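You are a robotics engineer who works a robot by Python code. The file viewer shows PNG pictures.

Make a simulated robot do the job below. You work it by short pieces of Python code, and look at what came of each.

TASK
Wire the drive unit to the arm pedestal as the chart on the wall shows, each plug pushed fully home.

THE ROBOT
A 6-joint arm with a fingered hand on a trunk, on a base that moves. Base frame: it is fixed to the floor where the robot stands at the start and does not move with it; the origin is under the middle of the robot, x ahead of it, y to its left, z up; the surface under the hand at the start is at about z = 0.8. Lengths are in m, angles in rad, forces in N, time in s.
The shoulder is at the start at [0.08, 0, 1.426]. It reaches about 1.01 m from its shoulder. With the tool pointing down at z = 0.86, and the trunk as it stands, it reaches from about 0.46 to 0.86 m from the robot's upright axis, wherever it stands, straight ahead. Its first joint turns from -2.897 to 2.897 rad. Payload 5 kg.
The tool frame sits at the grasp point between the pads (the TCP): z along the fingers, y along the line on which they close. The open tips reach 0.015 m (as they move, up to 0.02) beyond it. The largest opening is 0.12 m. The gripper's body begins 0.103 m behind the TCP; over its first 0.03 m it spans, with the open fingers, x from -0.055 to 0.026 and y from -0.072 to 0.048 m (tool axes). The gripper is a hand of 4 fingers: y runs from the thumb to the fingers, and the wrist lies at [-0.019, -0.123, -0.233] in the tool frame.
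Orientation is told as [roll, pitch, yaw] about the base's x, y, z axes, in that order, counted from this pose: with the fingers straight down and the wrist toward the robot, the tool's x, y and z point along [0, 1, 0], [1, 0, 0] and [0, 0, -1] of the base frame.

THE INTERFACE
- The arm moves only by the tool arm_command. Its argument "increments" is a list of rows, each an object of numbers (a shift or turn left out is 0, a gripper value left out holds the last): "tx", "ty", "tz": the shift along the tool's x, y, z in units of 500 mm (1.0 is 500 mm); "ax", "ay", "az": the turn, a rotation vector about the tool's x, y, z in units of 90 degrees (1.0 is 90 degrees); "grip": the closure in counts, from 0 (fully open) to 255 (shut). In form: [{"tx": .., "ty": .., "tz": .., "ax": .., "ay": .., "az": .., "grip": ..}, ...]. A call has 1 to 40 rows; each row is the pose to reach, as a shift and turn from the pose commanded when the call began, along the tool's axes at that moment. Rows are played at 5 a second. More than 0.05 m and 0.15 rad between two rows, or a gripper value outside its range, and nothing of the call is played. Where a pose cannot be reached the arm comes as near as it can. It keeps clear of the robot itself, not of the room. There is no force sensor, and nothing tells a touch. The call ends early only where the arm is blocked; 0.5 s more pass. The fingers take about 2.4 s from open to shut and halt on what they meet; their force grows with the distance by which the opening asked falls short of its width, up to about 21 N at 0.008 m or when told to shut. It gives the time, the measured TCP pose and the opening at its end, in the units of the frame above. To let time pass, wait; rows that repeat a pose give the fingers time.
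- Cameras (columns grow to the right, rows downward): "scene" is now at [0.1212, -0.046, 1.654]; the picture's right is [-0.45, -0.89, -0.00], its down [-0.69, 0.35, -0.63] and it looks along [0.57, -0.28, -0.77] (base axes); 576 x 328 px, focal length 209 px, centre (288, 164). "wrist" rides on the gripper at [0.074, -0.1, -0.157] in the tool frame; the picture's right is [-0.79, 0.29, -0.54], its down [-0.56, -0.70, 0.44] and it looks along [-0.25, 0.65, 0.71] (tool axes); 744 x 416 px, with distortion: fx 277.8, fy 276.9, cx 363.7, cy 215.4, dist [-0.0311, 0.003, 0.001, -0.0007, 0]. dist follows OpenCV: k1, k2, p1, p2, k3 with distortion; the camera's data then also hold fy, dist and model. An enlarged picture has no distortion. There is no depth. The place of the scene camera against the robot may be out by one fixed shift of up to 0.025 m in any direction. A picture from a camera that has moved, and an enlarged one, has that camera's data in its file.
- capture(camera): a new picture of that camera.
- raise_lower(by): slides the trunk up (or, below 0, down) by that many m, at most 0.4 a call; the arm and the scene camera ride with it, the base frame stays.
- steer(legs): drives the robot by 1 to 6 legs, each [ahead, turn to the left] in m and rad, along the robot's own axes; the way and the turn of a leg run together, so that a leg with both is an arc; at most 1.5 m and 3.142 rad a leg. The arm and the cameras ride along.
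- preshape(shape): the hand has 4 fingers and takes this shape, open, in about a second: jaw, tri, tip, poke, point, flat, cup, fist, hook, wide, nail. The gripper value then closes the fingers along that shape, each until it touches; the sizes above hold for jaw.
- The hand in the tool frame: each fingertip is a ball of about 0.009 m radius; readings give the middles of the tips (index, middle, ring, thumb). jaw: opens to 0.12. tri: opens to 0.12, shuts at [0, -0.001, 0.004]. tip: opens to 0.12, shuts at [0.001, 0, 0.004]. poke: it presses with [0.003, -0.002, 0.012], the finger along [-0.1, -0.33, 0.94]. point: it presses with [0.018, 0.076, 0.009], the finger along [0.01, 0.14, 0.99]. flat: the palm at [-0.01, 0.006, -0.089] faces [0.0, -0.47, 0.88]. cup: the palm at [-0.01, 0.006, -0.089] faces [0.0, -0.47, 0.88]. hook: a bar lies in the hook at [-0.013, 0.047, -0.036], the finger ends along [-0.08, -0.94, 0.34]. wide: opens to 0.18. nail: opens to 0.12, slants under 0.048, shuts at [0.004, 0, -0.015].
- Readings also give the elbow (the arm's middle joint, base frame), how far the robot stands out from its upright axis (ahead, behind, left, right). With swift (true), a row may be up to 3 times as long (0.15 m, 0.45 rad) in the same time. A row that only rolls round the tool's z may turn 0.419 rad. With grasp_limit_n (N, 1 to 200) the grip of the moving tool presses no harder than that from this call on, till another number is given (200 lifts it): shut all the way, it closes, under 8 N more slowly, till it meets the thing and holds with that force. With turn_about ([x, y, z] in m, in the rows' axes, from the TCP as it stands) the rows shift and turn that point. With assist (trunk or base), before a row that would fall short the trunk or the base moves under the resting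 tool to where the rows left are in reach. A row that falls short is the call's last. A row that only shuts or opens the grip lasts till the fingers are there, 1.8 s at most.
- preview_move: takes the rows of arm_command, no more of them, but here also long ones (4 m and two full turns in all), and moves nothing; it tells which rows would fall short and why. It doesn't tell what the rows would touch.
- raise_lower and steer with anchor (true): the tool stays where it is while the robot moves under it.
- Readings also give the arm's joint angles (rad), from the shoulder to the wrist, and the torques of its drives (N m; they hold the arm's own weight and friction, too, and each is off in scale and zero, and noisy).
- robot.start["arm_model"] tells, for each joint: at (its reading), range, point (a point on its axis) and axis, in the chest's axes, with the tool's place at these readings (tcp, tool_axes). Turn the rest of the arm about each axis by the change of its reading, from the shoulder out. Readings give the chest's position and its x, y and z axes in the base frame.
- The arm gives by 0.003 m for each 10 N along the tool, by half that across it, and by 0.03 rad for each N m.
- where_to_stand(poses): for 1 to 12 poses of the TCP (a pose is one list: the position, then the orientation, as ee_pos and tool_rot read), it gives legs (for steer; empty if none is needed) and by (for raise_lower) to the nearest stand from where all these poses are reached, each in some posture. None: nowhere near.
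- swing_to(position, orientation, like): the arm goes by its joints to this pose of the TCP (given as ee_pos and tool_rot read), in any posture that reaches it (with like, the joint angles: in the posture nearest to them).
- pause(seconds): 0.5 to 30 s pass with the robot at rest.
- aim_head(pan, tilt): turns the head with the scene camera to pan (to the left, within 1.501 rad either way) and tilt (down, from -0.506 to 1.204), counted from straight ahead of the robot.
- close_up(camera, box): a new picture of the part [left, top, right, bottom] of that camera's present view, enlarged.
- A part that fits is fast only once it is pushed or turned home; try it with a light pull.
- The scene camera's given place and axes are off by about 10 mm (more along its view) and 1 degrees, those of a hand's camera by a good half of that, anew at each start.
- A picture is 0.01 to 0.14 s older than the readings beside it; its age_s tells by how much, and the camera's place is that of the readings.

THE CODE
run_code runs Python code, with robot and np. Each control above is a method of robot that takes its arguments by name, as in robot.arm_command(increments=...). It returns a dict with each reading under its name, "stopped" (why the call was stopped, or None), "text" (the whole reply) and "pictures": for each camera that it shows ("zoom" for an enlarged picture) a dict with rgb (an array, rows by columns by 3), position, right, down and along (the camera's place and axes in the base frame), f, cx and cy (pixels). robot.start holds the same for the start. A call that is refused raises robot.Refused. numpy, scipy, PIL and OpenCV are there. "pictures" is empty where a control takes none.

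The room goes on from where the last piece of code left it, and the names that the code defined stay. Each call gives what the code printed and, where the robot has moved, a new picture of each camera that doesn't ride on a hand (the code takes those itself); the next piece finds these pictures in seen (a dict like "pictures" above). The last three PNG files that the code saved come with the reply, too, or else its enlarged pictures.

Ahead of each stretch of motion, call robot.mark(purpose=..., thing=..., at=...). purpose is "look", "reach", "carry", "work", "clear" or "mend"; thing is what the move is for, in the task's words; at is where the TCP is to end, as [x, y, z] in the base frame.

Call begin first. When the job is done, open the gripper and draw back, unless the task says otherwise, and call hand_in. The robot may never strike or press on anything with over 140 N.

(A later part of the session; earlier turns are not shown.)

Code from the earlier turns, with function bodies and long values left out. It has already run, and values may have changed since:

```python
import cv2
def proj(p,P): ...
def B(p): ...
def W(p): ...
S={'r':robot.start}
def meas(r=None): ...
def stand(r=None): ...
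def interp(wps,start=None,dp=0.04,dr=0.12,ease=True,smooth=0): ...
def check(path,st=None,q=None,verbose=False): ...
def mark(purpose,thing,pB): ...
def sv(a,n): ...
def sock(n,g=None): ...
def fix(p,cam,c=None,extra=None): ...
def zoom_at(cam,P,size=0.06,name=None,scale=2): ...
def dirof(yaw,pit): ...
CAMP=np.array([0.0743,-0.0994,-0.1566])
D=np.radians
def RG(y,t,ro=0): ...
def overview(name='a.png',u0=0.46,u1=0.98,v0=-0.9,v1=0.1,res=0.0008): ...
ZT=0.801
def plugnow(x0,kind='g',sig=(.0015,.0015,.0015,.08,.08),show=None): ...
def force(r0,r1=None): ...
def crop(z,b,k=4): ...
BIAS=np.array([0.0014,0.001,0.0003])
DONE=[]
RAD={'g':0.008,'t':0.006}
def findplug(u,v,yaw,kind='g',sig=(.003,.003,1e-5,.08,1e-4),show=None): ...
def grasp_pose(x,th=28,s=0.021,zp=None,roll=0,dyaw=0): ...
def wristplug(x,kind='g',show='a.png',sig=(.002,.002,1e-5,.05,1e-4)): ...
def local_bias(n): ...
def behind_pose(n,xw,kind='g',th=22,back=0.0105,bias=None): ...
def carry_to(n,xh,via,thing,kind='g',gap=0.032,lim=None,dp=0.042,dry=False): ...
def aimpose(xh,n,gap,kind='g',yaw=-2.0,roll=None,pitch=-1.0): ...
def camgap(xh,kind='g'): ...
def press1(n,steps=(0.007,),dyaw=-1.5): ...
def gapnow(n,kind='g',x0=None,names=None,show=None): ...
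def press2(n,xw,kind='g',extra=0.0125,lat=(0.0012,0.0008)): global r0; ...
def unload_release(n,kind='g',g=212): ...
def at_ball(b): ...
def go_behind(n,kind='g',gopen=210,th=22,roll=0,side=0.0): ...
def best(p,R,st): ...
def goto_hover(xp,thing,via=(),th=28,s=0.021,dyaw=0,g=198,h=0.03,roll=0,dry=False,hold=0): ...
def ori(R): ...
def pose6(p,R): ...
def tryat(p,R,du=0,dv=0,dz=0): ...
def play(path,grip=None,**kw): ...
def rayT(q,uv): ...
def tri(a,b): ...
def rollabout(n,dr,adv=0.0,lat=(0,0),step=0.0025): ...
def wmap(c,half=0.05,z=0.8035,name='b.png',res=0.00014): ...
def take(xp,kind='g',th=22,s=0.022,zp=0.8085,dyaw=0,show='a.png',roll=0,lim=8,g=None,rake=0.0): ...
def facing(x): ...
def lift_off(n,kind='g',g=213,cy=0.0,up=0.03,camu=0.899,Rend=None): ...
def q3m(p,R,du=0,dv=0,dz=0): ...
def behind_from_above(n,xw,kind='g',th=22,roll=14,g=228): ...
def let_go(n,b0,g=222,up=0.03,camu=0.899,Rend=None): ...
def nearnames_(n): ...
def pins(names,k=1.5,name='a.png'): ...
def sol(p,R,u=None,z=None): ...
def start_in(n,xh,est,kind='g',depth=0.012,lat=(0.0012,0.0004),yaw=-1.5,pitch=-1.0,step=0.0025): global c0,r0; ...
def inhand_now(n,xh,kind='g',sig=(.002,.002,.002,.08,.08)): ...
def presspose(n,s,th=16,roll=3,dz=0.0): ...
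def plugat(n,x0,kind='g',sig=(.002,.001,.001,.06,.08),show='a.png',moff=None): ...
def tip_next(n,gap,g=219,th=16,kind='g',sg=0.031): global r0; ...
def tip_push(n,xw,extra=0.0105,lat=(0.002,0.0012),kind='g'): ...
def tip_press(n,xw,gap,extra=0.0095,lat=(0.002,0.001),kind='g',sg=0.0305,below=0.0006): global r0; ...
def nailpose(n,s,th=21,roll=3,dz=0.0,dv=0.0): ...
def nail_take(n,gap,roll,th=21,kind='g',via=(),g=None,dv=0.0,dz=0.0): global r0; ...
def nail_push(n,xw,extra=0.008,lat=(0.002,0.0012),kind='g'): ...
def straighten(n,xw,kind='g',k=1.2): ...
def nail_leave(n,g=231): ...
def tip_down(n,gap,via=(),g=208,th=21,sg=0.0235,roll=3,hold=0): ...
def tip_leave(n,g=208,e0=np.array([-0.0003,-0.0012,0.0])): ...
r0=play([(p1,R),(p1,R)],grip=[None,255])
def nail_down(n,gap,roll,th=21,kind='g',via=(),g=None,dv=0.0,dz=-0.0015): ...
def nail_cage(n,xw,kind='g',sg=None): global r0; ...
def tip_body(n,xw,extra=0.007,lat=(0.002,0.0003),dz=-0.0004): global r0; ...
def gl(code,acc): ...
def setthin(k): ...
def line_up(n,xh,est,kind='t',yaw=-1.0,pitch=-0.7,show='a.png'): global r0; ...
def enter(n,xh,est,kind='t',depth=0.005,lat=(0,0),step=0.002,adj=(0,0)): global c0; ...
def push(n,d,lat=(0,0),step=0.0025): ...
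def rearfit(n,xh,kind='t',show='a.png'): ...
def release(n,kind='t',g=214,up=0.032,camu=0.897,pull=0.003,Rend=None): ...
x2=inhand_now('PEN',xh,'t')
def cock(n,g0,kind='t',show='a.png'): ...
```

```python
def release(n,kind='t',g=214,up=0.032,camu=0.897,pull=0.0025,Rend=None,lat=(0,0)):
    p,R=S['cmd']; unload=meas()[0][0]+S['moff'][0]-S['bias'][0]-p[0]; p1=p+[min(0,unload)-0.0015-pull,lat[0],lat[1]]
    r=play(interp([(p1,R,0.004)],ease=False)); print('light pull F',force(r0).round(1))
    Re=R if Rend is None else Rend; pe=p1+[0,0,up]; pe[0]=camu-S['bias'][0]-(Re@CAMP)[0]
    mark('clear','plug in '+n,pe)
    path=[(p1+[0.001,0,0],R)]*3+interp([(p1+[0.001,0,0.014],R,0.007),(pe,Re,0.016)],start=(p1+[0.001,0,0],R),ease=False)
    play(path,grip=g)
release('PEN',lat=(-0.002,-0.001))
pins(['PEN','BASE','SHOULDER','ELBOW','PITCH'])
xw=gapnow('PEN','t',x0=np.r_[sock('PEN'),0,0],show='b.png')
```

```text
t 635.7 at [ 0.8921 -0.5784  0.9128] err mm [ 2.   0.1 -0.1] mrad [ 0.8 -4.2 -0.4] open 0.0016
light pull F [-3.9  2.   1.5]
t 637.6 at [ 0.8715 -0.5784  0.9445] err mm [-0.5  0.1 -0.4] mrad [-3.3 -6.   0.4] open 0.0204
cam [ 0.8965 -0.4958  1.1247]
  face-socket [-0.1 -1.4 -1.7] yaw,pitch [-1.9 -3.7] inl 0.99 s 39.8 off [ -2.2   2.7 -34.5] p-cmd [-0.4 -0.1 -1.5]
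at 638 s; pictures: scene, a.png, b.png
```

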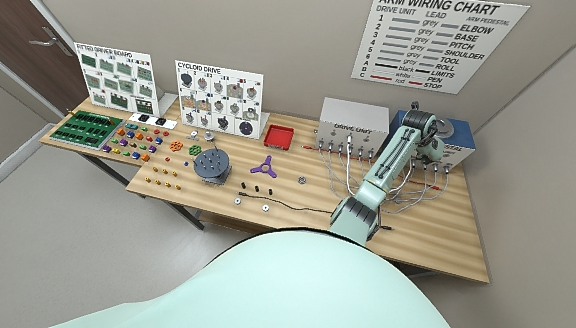

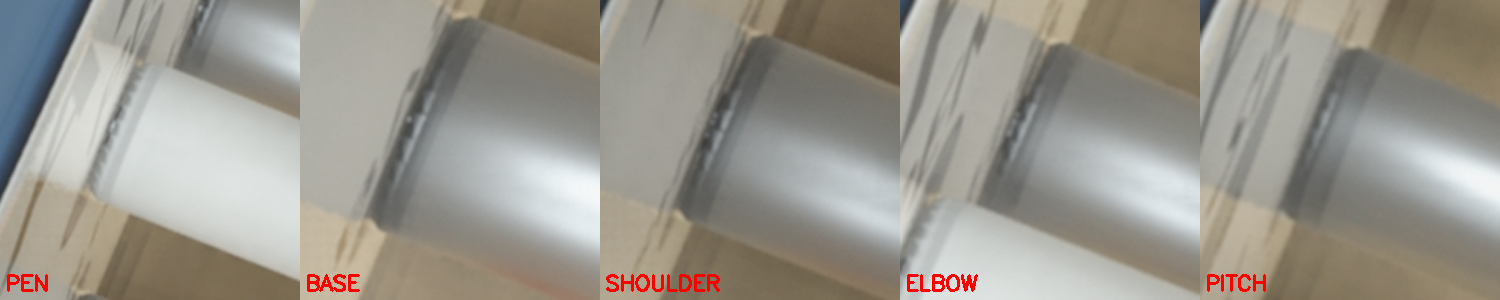

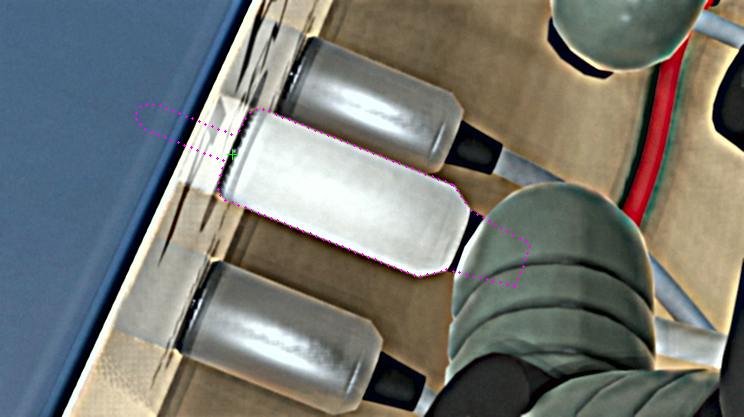

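```python
DONE.append('PEN')
overview('a.png',0.54,0.99,-0.50,0.12,0.00042)
xrL=findplug(0.90,-0.136,90,'t',sig=(.004,.004,1e-5,.1,1e-4))
z=zoom_at('scene',np.array([0.90,-0.19,0.82]),0.12); sv(cv2.resize(z['rgb'],None,fx=2.4,fy=2.4,interpolation=cv2.INTER_CUBIC),'b.png')
qz=fix(z,'scene'); print(B(qz['position']))
for n in ('1','2','A'): print(n,sock(n),proj(qz,W(sock(n)))*2.4)
```

```text
plug [ 0.9026 -0.1363] yaw 88.6 inl 0.89 sc 1.14
[ 0.28499148 -0.20678186  1.61185703]
1 [ 0.90612255 -0.21483589  0.85354158] [783.47093032 330.77441293]
2 [ 0.90629956 -0.25983589  0.85354158] [923.46501476 358.8847659 ]
A [ 0.90628973 -0.25733589  0.92354158] [958.22585937 213.09580879]
at 638 s; pictures: a.png, b.png
```

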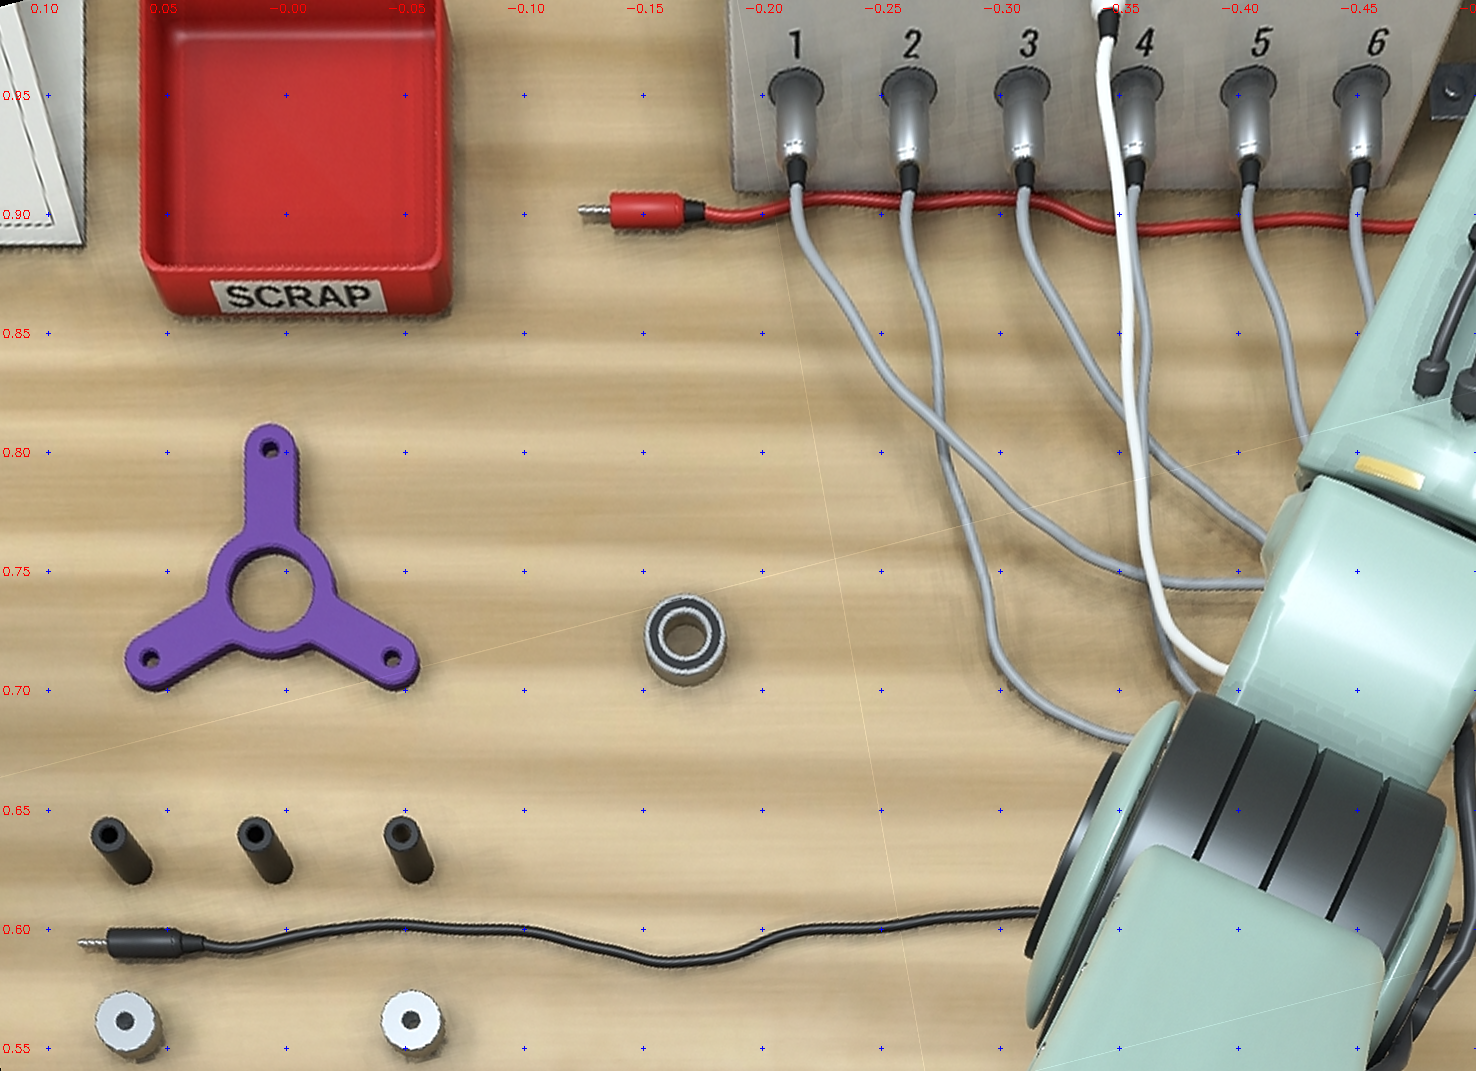

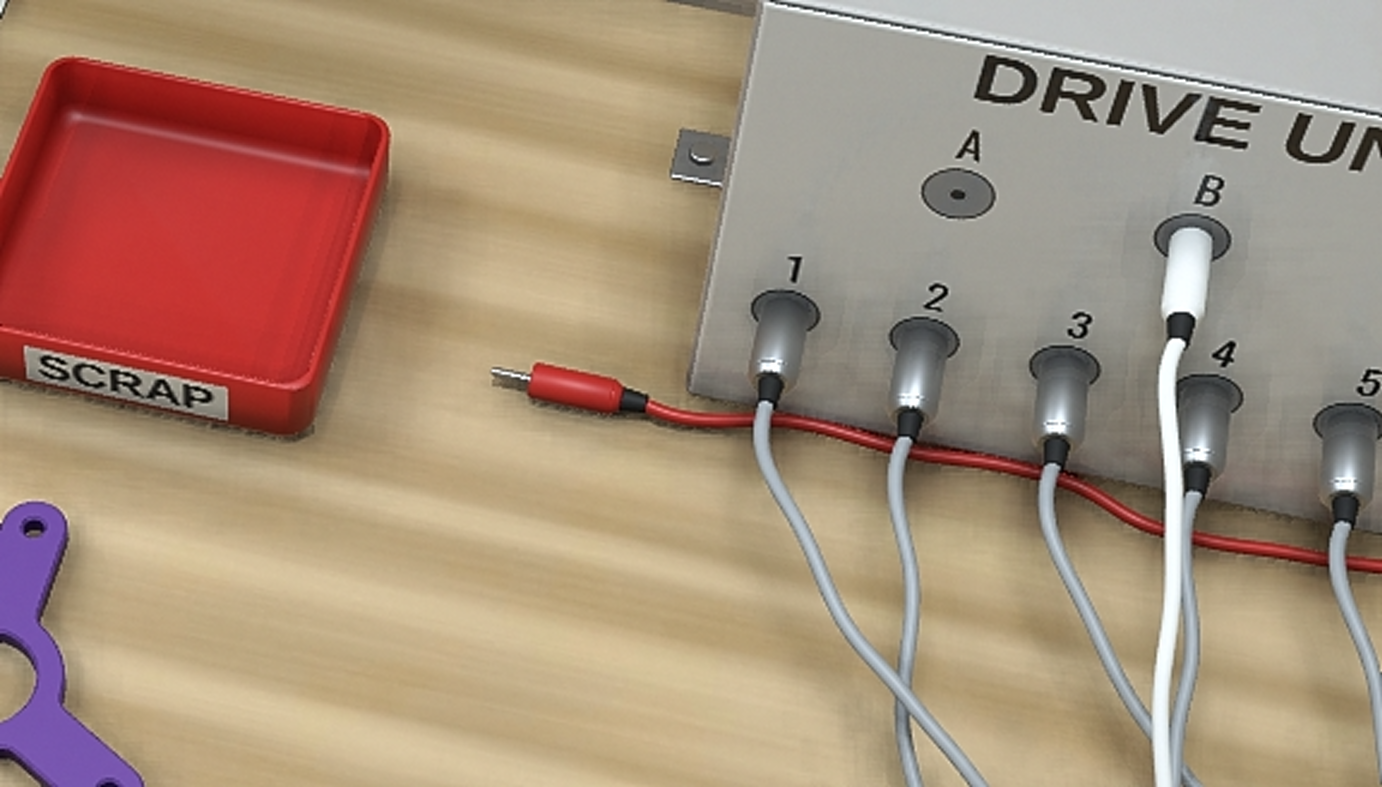

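```python
xr=xrL.copy(); xr[:2]-=[0.007,0.002]
pg,Rg=grasp_pose(xr,-28,0.009,0.8085); print(pg,tryat(pg,Rg),q3m(pg,Rg))
x2_=np.array([0.792,-0.075,0.807,D(102),0]); 
for th in (-28,21):
    a_,b_=grasp_pose(x2_,th,0.009 if th<0 else 0.022,0.8085); print(th,tryat(a_,b_),q3m(a_,b_))
for P_,yw,th in [((0.80,0.0,0.89),100,25),((0.81,0.10,1.0),95,40),((0.81,0.10,1.18),85,55),((0.80,0.04,1.32),70,65),((0.79,-0.04,1.39),60,70),((0.78,-0.2,1.34),50,65),((0.77,-0.32,1.2),30,50),((0.78,-0.39,1.03),10,30)]:
    R_=RG(yw,th); print(P_,tryat(np.array(P_),R_),best(np.array(P_),R_,stand())[:2])
print(S['r']['joint angles'])
```

```text
[ 0.89424097 -0.15868126  0.79615746] 0.88 m0.88/e1.15
-28 0.82 m0.82/e1.55
21 0.87 m0.87/e1.53
(0.8, 0.0, 0.89) 0.73 [(0.73, [-0.19, 0.25, 1.71, 0.35, -1.28, 0.19]), (0.05, [-0.19, 0.25, 1.71, -2.79, 1.28, -2.96])]
(0.81, 0.1, 1.0) 0.70 [(0.7, [-0.31, 0.35, 1.79, 0.39, -1.31, 0.54]), (0.11, [-0.31, 0.35, 1.79, -2.76, 1.31, -2.61])]
(0.81, 0.1, 1.18) 0.51 [(0.51, [-0.3, 0.48, 2.05, 0.39, -1.48, 0.93]), (0.11, [-0.3, 0.48, 2.05, -2.76, 1.48, -2.21])]
(0.8, 0.04, 1.32) 0.27 [(0.27, [-0.26, 0.63, 2.3, 0.25, -1.7, 1.24]), (-0.03, [-0.26, 0.63, 2.3, -2.89, 1.7, -1.9])]
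(0.79, -0.04, 1.39) 0.13 [(0.13, [-0.15, 0.74, 2.43, 0.22, -1.87, 1.36]), (-0.06, [-0.15, 0.74, 2.43, -2.92, 1.87, -1.78])]
(0.78, -0.2, 1.34) 0.06 [(0.06, [0.21, 0.64, 2.51, 0.39, -1.92, 1.3]), (0.06, [0.21, 0.64, 2.51, -2.75, 1.92, -1.84])]
(0.77, -0.32, 1.2) 0.07 [(0.07, [0.28, 0.37, 2.5, 0.02, -1.83, 1.1]), (-0.26, [0.28, 0.37, 2.5, -3.13, 1.83, -2.04])]
(0.78, -0.39, 1.03) 0.32 [(0.32, [0.18, 0.24, 2.16, -0.45, -1.69, 1.18]), (0.17, [0.18, 0.24, 2.16, 2.69, 1.69, -1.96])]
[0.436, 0.621, 0.0, 1.346, -0.405, -1.487, 1.227]
at 638 s; pictures: scene
```

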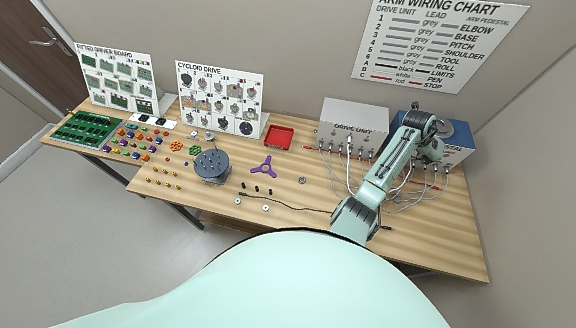

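```python
S['what']='red lead, left plug'
p,R=S['cmd']; pg,Rg=grasp_pose(xr,-28,0.009,0.8085)
via=[(p+[-0.045,0.02,0.025],RG(4,19,3),0.03),(np.array([0.80,-0.33,0.975]),RG(45,0)),(np.array([0.83,-0.15,0.925]),RG(84,-25)),(pg+[-0.008,0.012,0.065],Rg),(pg+[0,0.005,0.03],Rg,0.018)]
path=interp(via,dp=0.042,dr=0.135,smooth=2); check(path)
mark('reach',S['what'],pg); play(path,grip=214)
xr=wristplug(xr,'t',sig=(.003,.003,1e-5,.06,1e-4))
sv(cv2.resize(robot.capture(camera='wrist')['pictures']['wrist']['rgb'],None,fx=1.6,fy=1.6),'b.png')
z=zoom_at('scene',np.array([0.90,-0.17,0.84]),0.14); sv(cv2.resize(z['rgb'],None,fx=2,fy=2,interpolation=cv2.INTER_CUBIC),'c.png')
```

```text
rows 20 min margin 0.27 max joint step 0.12 end q [-0.3   0.46  1.24 -0.63 -1.21  0.24]
t 642.0 at [ 0.8927 -0.1527  0.8289] err mm [-1.5  1.   2.7] mrad [1.7 2.  3.3] open 0.0203
wrist plug [ 0.8957 -0.1346] yaw 89.9 moved [0.1 3.7] inl 0.62 sc 1.07
at 642 s; pictures: scene, a.png, b.png, c.png
```

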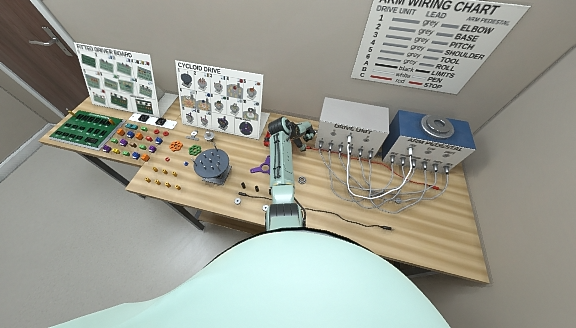

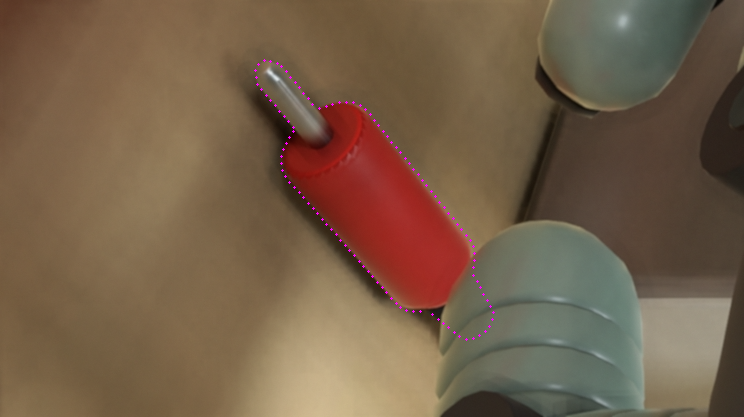

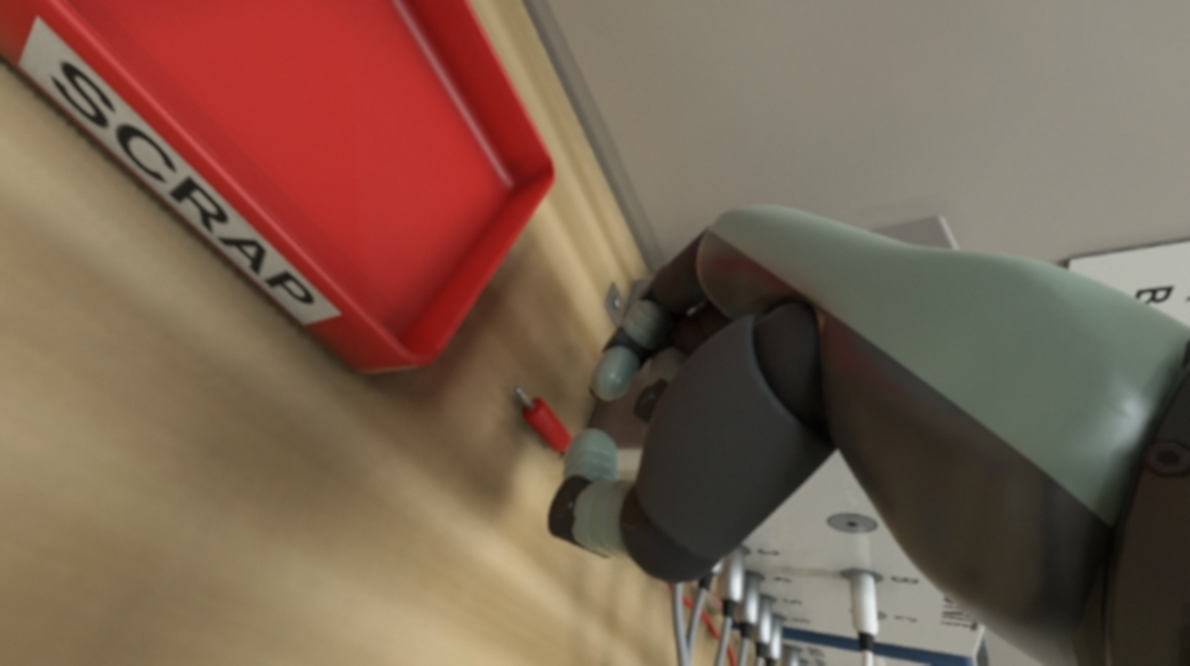

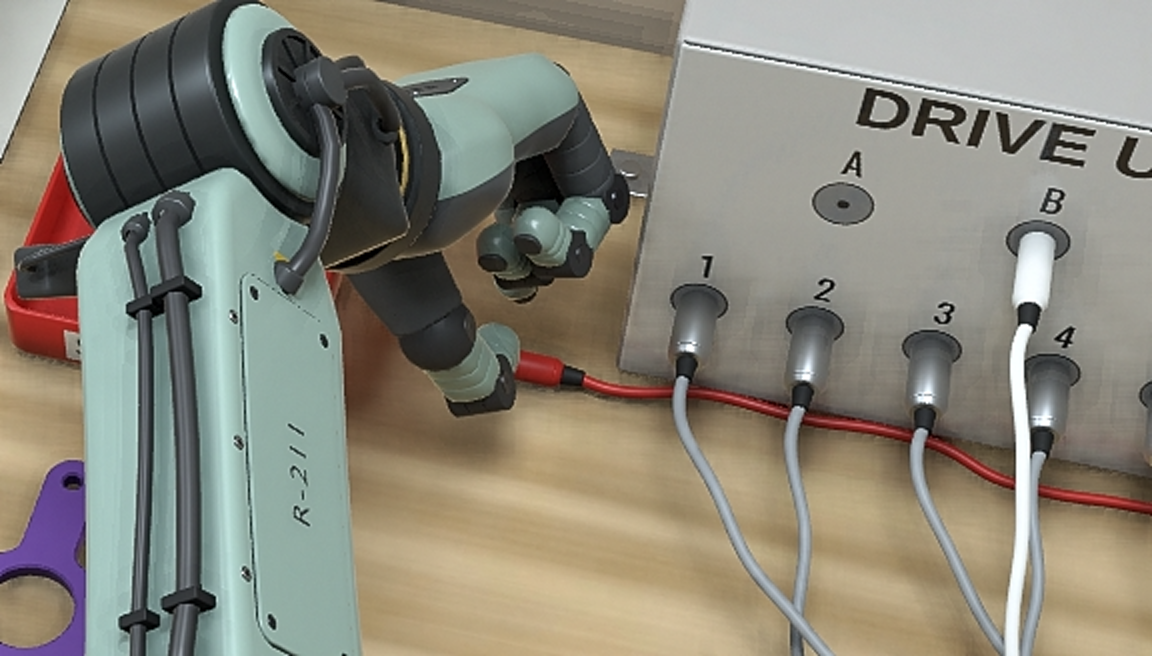

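```python
xh=take(xr,'t',th=-28,s=0.0095,zp=0.807,g=214)
z=zoom_at('scene',np.array([0.90,-0.17,0.84]),0.14); sv(cv2.resize(z['rgb'],None,fx=2,fy=2,interpolation=cv2.INTER_CUBIC),'c.png')
```

```text
t 643.4 at [ 0.8945 -0.1562  0.7981] err mm [-0.4 -0.7  3.4] mrad [ 2.7 -4.  -2.1] open 0.021
  tips [0.0034, 0.019, -0.0146] [0.0031, -0.0208, -0.0167] F [-1.6  2.6 -4.9]
t 645.1 open 0.0079 [0.0055, 0.0127, -0.015] [0.0024, -0.0142, -0.0174] None
  F [-3.3  0.6 -3.9]
face [ 11.7  -0.6 -13.6] yaw,tilt [ -1.4 -26. ] pinch s 5.8 off [2.5 0.3 5.2]
  n 133 inl 0.95 sc 0.91 tips [0.0055, 0.0127, -0.015] [0.0024, -0.0142, -0.0174]
at 645 s; pictures: scene, a.png, c.png
```

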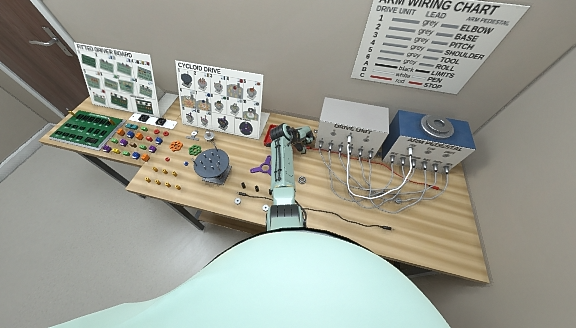

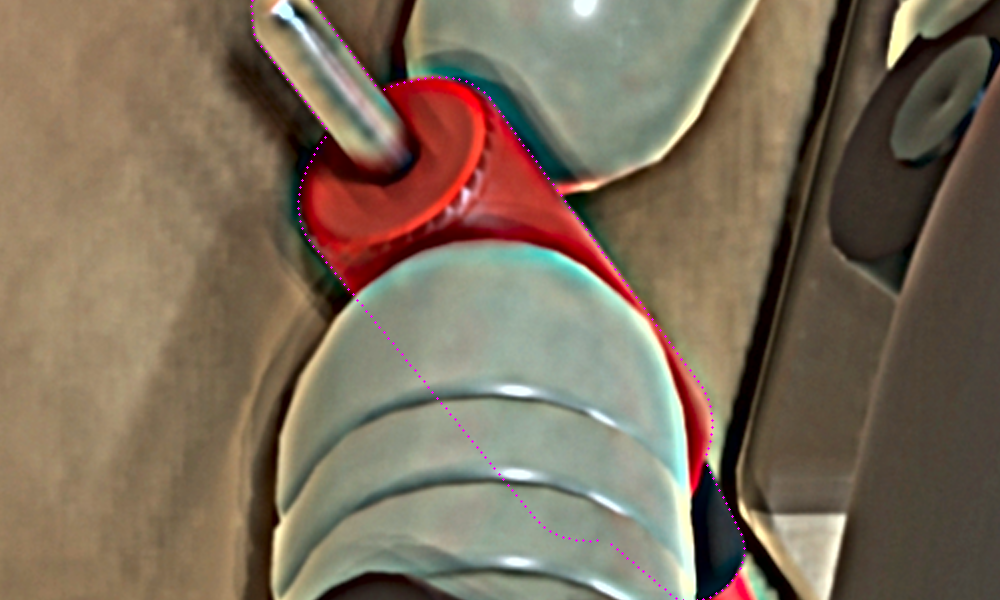

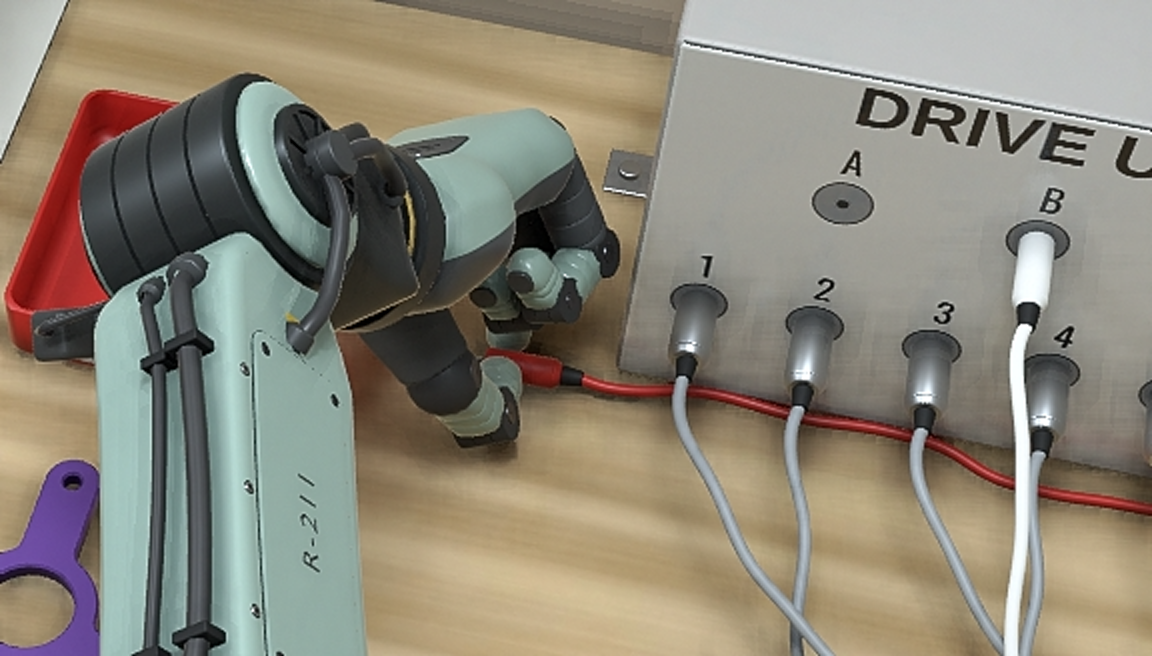

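```python
p,R=S['cmd']
xd=np.array([0.785,-0.078,0.807,D(102),0]); pd,Rd=grasp_pose(xd,-28,0.0095,0.8085)
path=interp([(p+[0,0,0.008],R,0.008),(p+[-0.025,0.006,0.016],R,0.018),(np.array([0.812,-0.135,p[2]+0.016]),RG(99,-28),0.025),(pd+[0,-0.004,0.012],Rd,0.022),(pd,Rd,0.006)],smooth=1,ease=False); check(path)
mark('carry','red lead, left plug out of the corner',pd); ra=S['r']; play(path,grasp_limit_n=12); print(force(ra).round(1))
xh=plugnow(xh,'t',sig=(.002,.002,.002,.1,.15),show='a.png')
overview('b.png',0.62,0.97,-0.86,0.06,0.0006);
```

```text
rows 9 min margin 0.80 max joint step 0.11 end q [-0.43  0.18  1.56 -0.57 -1.19  0.13]
t 647.5 at [ 0.7863 -0.0981  0.7995] err mm [-1.9  0.2  3.3] mrad [ 2.3 -2.6 -2.7] open 0.0065
[ 0.9  0.5 -1.3]
face [ 11.9  -0.8 -13. ] yaw,tilt [ -0.8 -26. ] pinch s 6.1 off [2.4 0.4 4.9]
  n 133 inl 0.98 sc 0.98 tips [0.0048, 0.0122, -0.0144] [0.0033, -0.0145, -0.016]
at 647 s; pictures: scene, a.png, b.png
```

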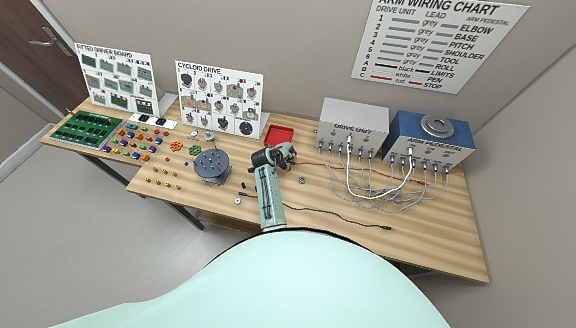

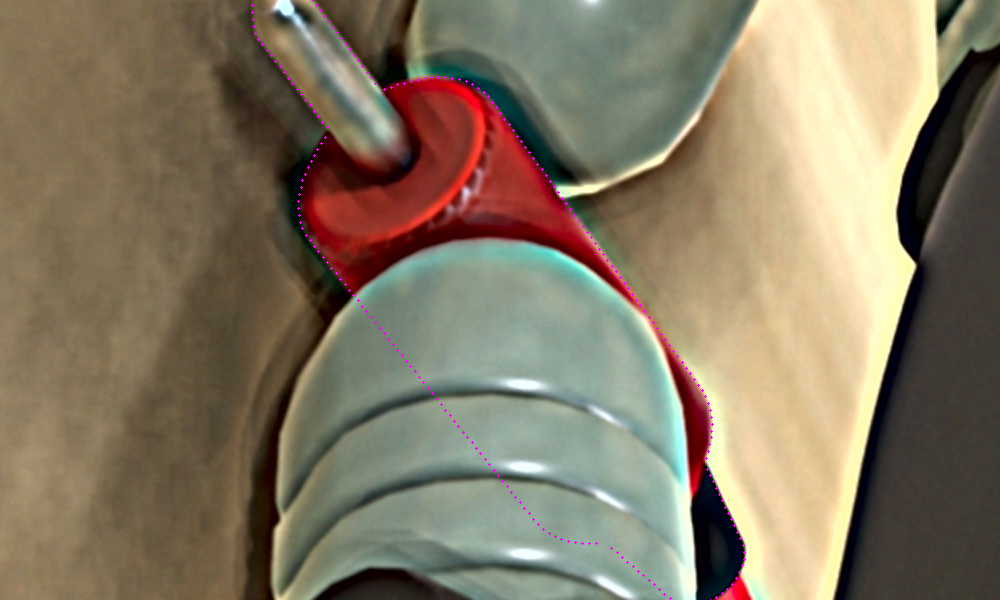

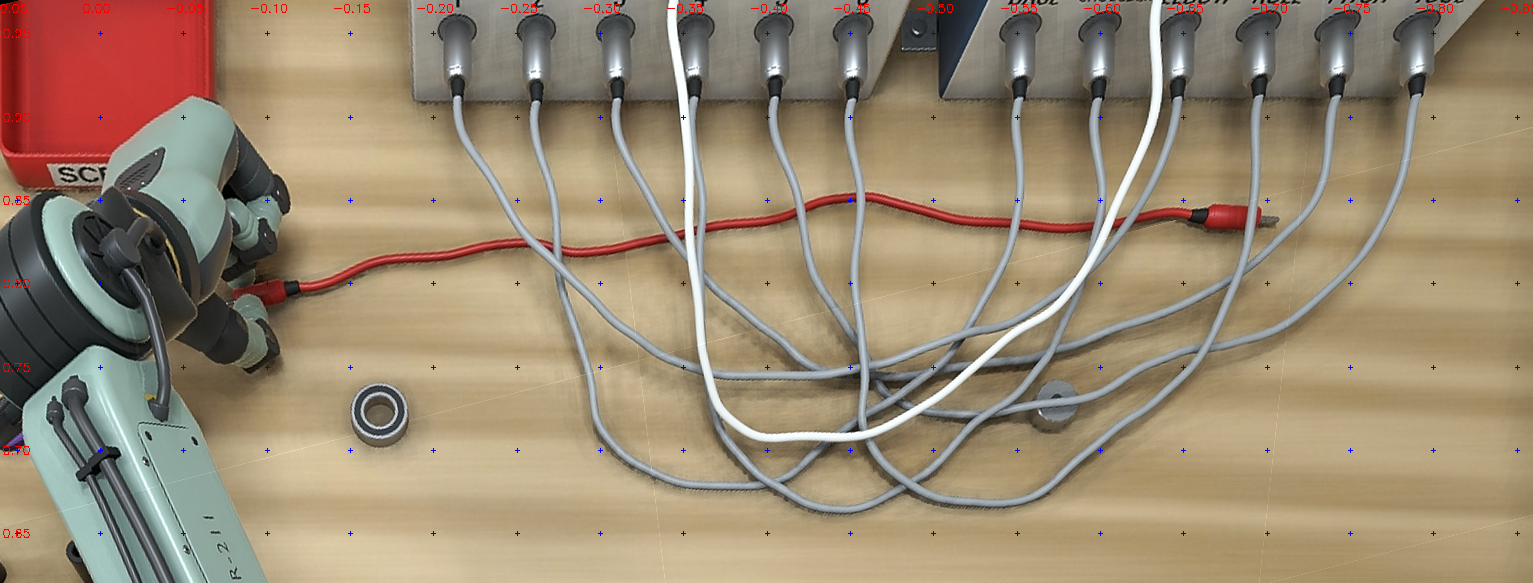

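```python
p,R=S['cmd']; a_=R@dirof(*xh[3:]); f_=p+BIAS+R@xh[:3]
xr=np.r_[f_[:2],ZT+RAD['t'],np.arctan2(a_[1],a_[0]),0]; print(xr)
pg,Rg=grasp_pose(xr,21,0.022,0.8075)
S['what']='red lead, plug for C'; mark('reach',S['what'],pg)
pm1,Rm1=grasp_pose(xr,-22,0.010,0.822)
path=[(p,R),(p+[0,0,0.001],R)]+interp([(pm1,Rm1,0.007),(pg+[0,0,0.022],Rg)],start=(p+[0,0,0.001],R),ease=False,dr=0.135); check(path)
play(path,grip=214)
xr=wristplug(xr,'t',sig=(.003,.003,1e-5,.1,1e-4))
```

```text
[ 0.78538457 -0.08120733  0.807162    1.79229834  0.        ]
rows 10 min margin 0.80 max joint step 0.15 end q [ 0.01  0.18  1.6   0.46 -1.21 -0.14]
t 650.8 at [ 0.7877 -0.1015  0.8153] err mm [-1.1 -0.2  1.8] mrad [ 3.6 -0.2 -2.8] open 0.0211
wrist plug [ 0.7834 -0.0817] yaw 102.7 moved [-2.  -0.5] inl 0.92 sc 0.92
at 651 s; pictures: scene, a.png
```

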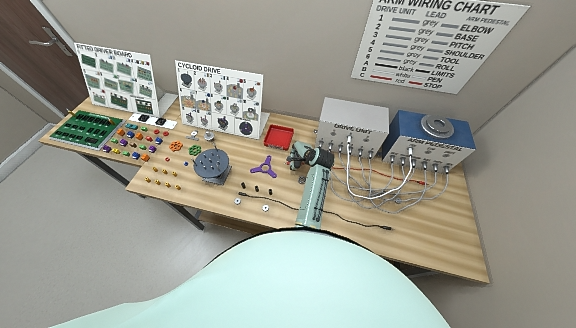

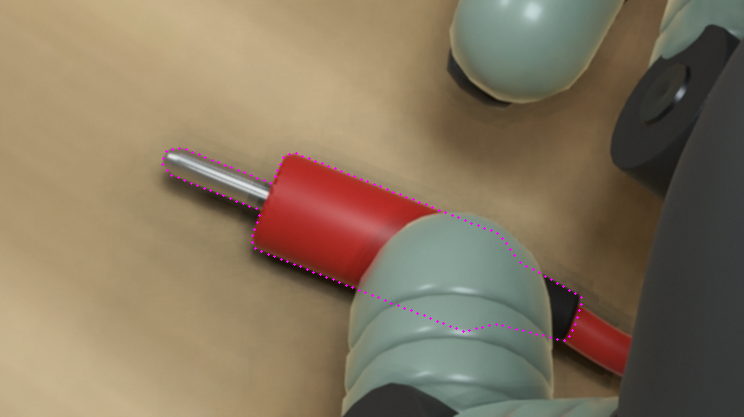

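```python
xh=take(xr,'t',th=21,s=0.0225,zp=0.8075,g=214)
```

```text
t 652.0 at [ 0.7849 -0.1013  0.7934] err mm [-2.   1.   1.9] mrad [ 0.3  1.1 -3.5] open 0.0211
  tips [0.004, 0.0201, -0.0152] [0.003, -0.0207, -0.0173] F [ 0.9  0.1 -2.4]
t 652.7 open 0.0135 [0.0046, 0.0129, -0.017] [0.0023, -0.0132, -0.0184] None
t 653.3 open 0.0092 [0.0054, 0.0132, -0.0155] [0.0031, -0.0138, -0.0187] None
  F [ 0.   0.5 -2.1]
face [23.6 -0.6 -4. ] yaw,tilt [-0.1 21.6] pinch s 22.8 off [-1.9 -0.3  4.7]
  n 197 inl 0.98 sc 1.04 tips [0.0054, 0.0132, -0.0155] [0.0031, -0.0138, -0.0187]
at 653 s; pictures: scene, a.png
```

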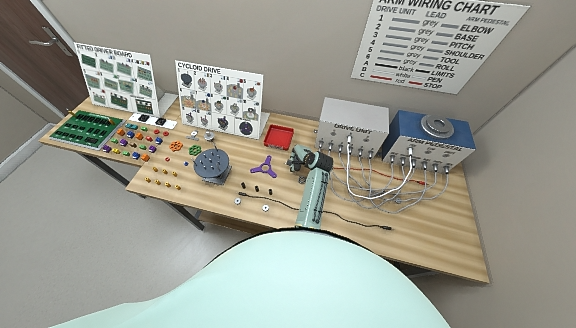

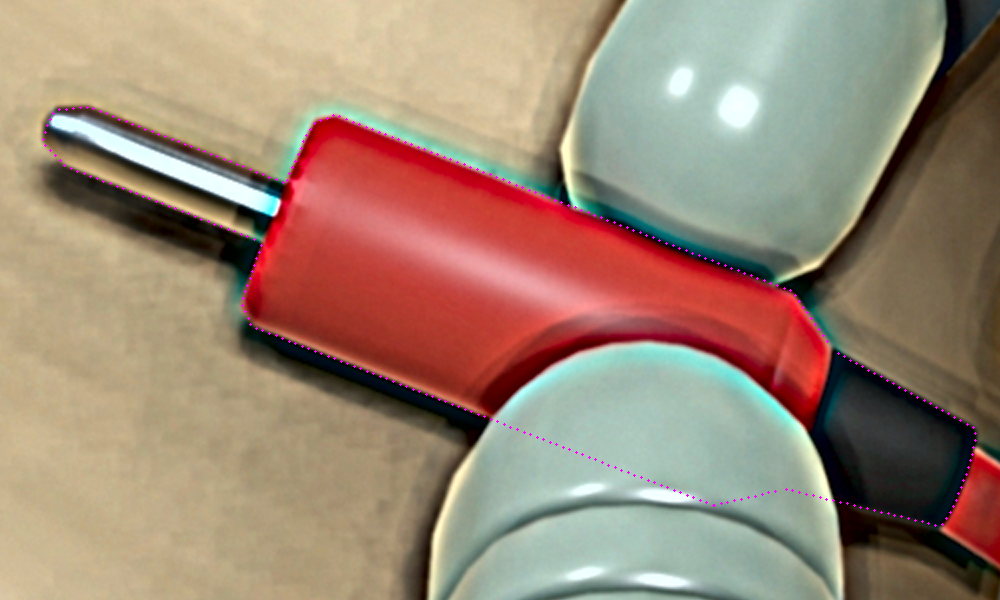

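```python
p,R=S['cmd']; ra=S['r']
path=interp([(p+[0,0,0.016],R,0.008),(np.array([0.805,-0.07,0.85]),RG(97,21),0.022),(np.array([0.82,0.0,0.875]),RG(90,26),0.03),(np.array([0.81,0.10,0.94]),RG(90,34),0.03),(np.array([0.80,0.14,1.04]),RG(90,42),0.03)],smooth=2); check(path)
mark('carry','red lead, drawn out from under the grey cords',path[-1][0]); play(path,grasp_limit_n=14); print(force(ra).round(1))
xh=plugnow(xh,'t',sig=(.002,.002,.002,.1,.15),show='a.png')
overview('b.png',0.62,0.97,-0.86,0.06,0.0006);
```

```text
rows 17 min margin 0.67 max joint step 0.11 end q [-0.41  0.38  1.86  0.25 -1.33  0.74]
t 657.2 at [0.7983 0.1415 1.0415] err mm [-1.7  1.5  1.5] mrad [-1.  -0.   4.7] open 0.005
[4.9 1.8 1.6]
face [23.4 -0.5 -1.9] yaw,tilt [-0.3 21. ] pinch s 23.4 off [-2.1  0.7  5.6]
  n 181 inl 0.88 sc 0.97 tips [0.0049, 0.0107, -0.015] [0.0025, -0.0128, -0.0168]
at 657 s; pictures: scene, a.png, b.png
```

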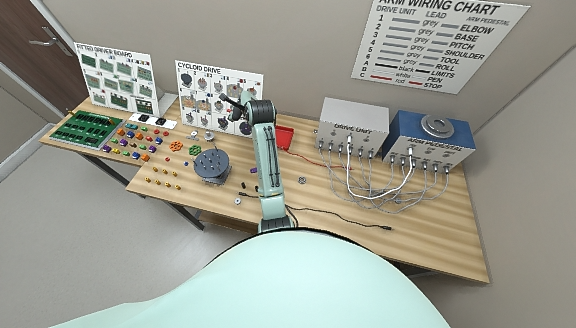

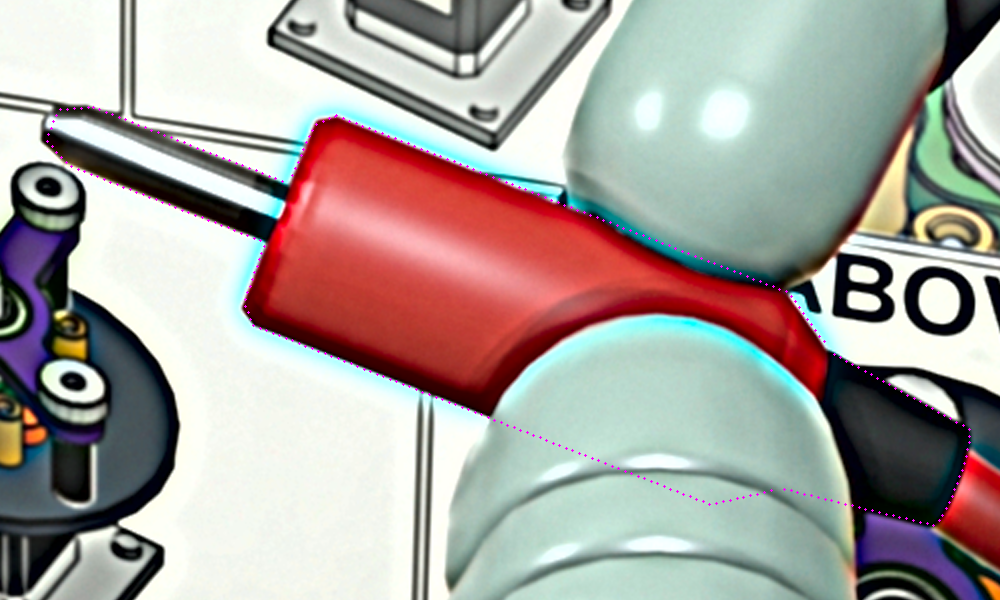

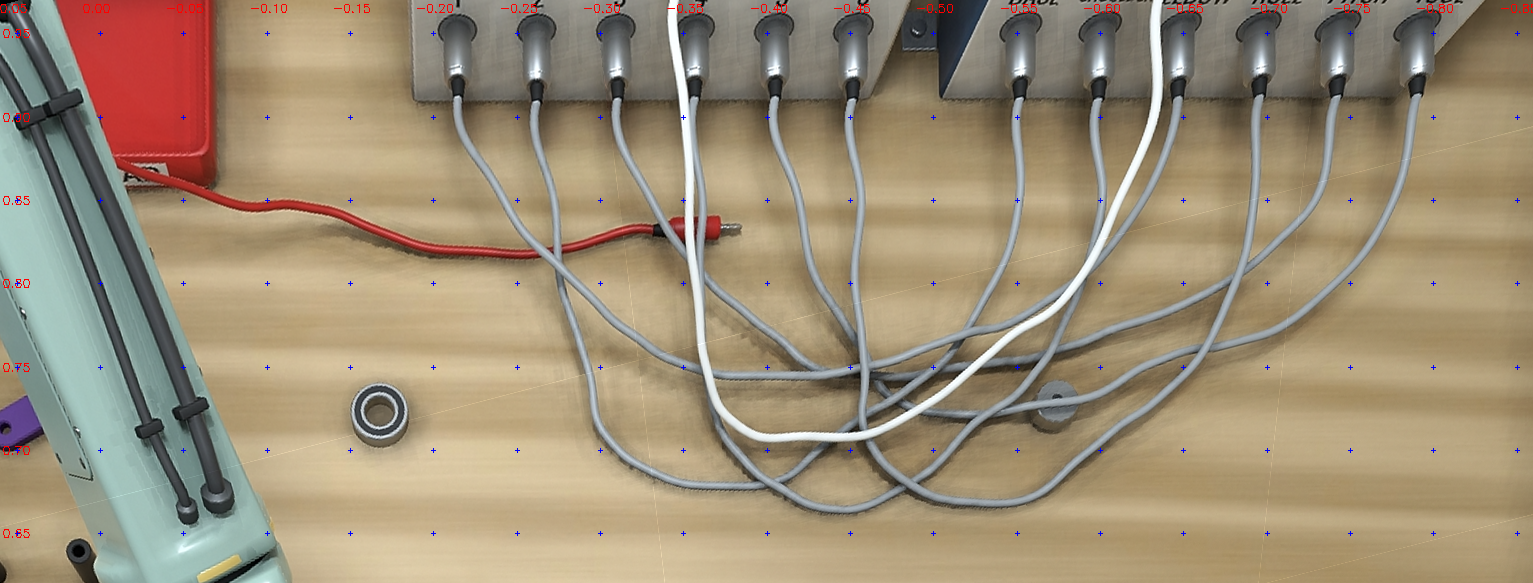

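```python
path=interp([(np.array([0.795,0.155,1.15]),RG(86,52),0.03),(np.array([0.79,0.135,1.25]),RG(80,60),0.025),(np.array([0.785,0.09,1.32]),RG(74,66),0.02)],smooth=2); check(path)
mark('carry','red lead, drawn out from under the grey cords',path[-1][0]); play(path)
xh=plugnow(xh,'t',sig=(.002,.002,.002,.1,.15),show='a.png')
overview('b.png',0.62,0.97,-0.5,0.12,0.0005);
```

```text
rows 14 min margin 0.29 max joint step 0.05 end q [-0.35  0.62  2.27  0.23 -1.66  1.25]
t 660.6 at [0.7833 0.0909 1.3202] err mm [-1.7  0.9  0.2] mrad [-0.5 -1.9  5. ] open 0.005
face [23.5 -0.3 -1.9] yaw,tilt [ 0.3 21. ] pinch s 23.5 off [-2.2  0.6  5.6]
  n 183 inl 0.95 sc 1.01 tips [0.0049, 0.0107, -0.015] [0.0025, -0.0128, -0.0168]
at 662 s; pictures: scene, a.png, b.png
```

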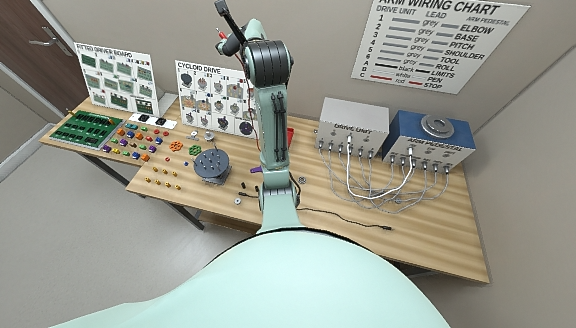

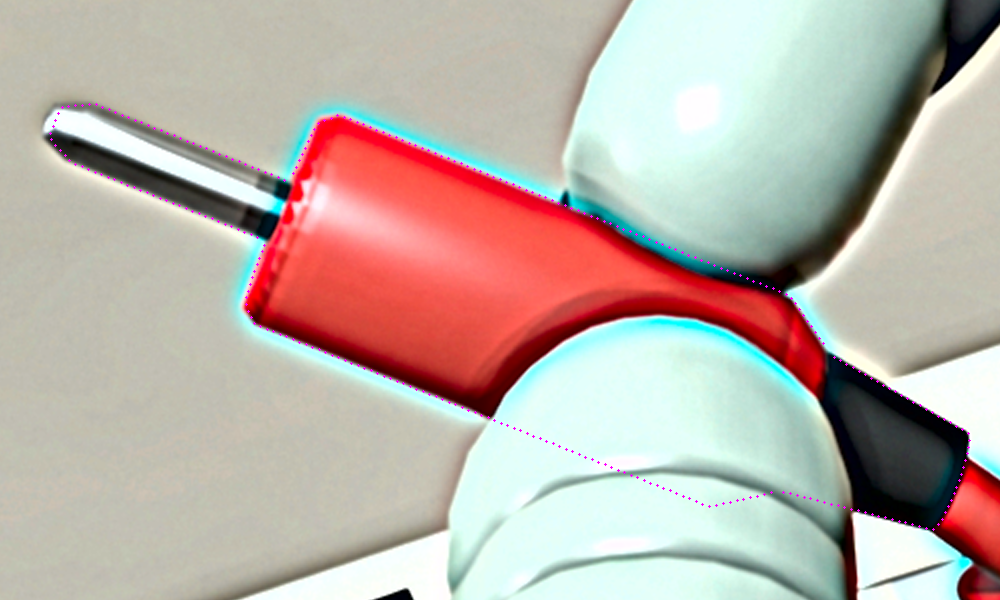

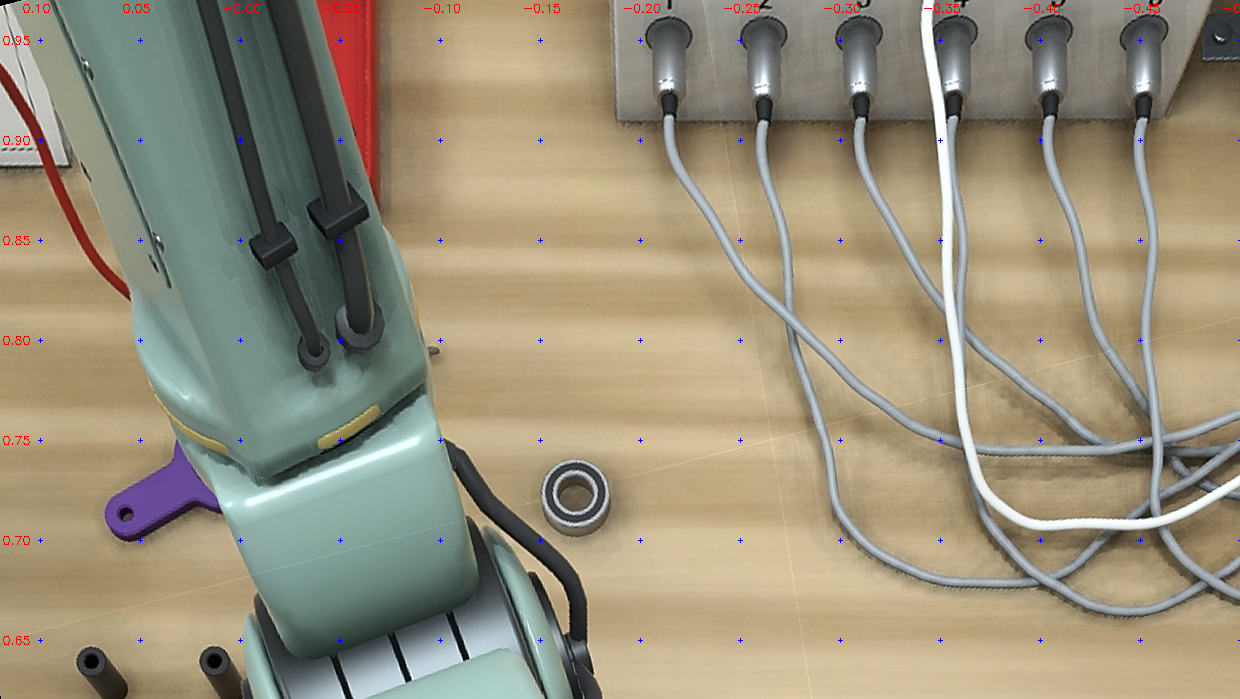

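```python
tl=xh[:3]-0.04*dirof(*xh[3:]); p,R=S['cmd']; T_=p+R@tl; print('tail',T_,np.linalg.norm(T_-[0.79,-0.048,0.807]),np.linalg.norm(T_-[0.788,-0.10,0.803]))
for P_ in [(0.785,0.02,1.37),(0.785,-0.045,1.39),(0.785,-0.13,1.38),(0.78,-0.25,1.32),(0.78,-0.33,1.2),(0.79,-0.39,1.06)]:
    o_=[]
    for yw in (0,20,40,60,80):
        for th in (45,60,75,90):
            R_=RG(yw,th); b_=best(np.array(P_)-R_@tl,R_,stand())
            if b_: 
                b_=[k for k in b_ if k[1][4]<0 and k[1][2]>0.21]
                if b_: o_.append((b_[0][0],yw,th))
    o_.sort(reverse=True); print(P_,[(m,yw,th,tryat(np.array(P_)-RG(yw,th)@tl,RG(yw,th))) for m,yw,th in o_[:6]])
```

```text
tail [0.77887973 0.07048524 1.31392342] 0.5207050633592096 0.5386939151885571
(0.785, 0.02, 1.37) [(0.48, 0, 90, '0.48'), (0.37, 20, 90, '0.37'), (0.35, 20, 75, '0.35'), (0.3, 80, 75, '0.30'), (0.29, 80, 90, '0.29'), (0.28, 0, 75, '0.28')]
(0.785, -0.045, 1.39) [(0.47, 0, 90, '0.47'), (0.3, 80, 75, '0.30'), (0.28, 80, 90, '0.28'), (0.28, 0, 75, '0.28'), (0.27, 20, 75, '0.27'), (0.23, 20, 90, '0.23')]
(0.785, -0.13, 1.38) [(0.33, 80, 75, '0.33'), (0.32, 80, 90, '0.32'), (0.3, 0, 90, '0.30'), (0.29, 0, 75, '0.29'), (0.13, 60, 75, '0.13'), (0.13, 20, 75, '0.13')]
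(0.78, -0.25, 1.32) [(0.47, 80, 90, '0.47'), (0.37, 80, 75, '0.37'), (0.22, 60, 90, '0.22'), (0.2, 60, 75, '0.20'), (0.15, 80, 60, '0.15'), (0.15, 0, 90, '0.15')]
(0.78, -0.33, 1.2) [(0.56, 80, 90, '0.56'), (0.46, 60, 90, '0.46'), (0.41, 80, 75, '0.41'), (0.39, 60, 75, '0.39'), (0.34, 60, 60, '0.34'), (0.27, 40, 90, '0.27')]
(0.79, -0.39, 1.06) [(0.86, 60, 90, '0.86'), (0.74, 60, 75, '0.74'), (0.65, 40, 90, '0.65'), (0.62, 60, 60, '0.62'), (0.54, 20, 90, '0.54'), (0.53, 40, 75, '0.53')]
at 662 s; pictures: scene
```

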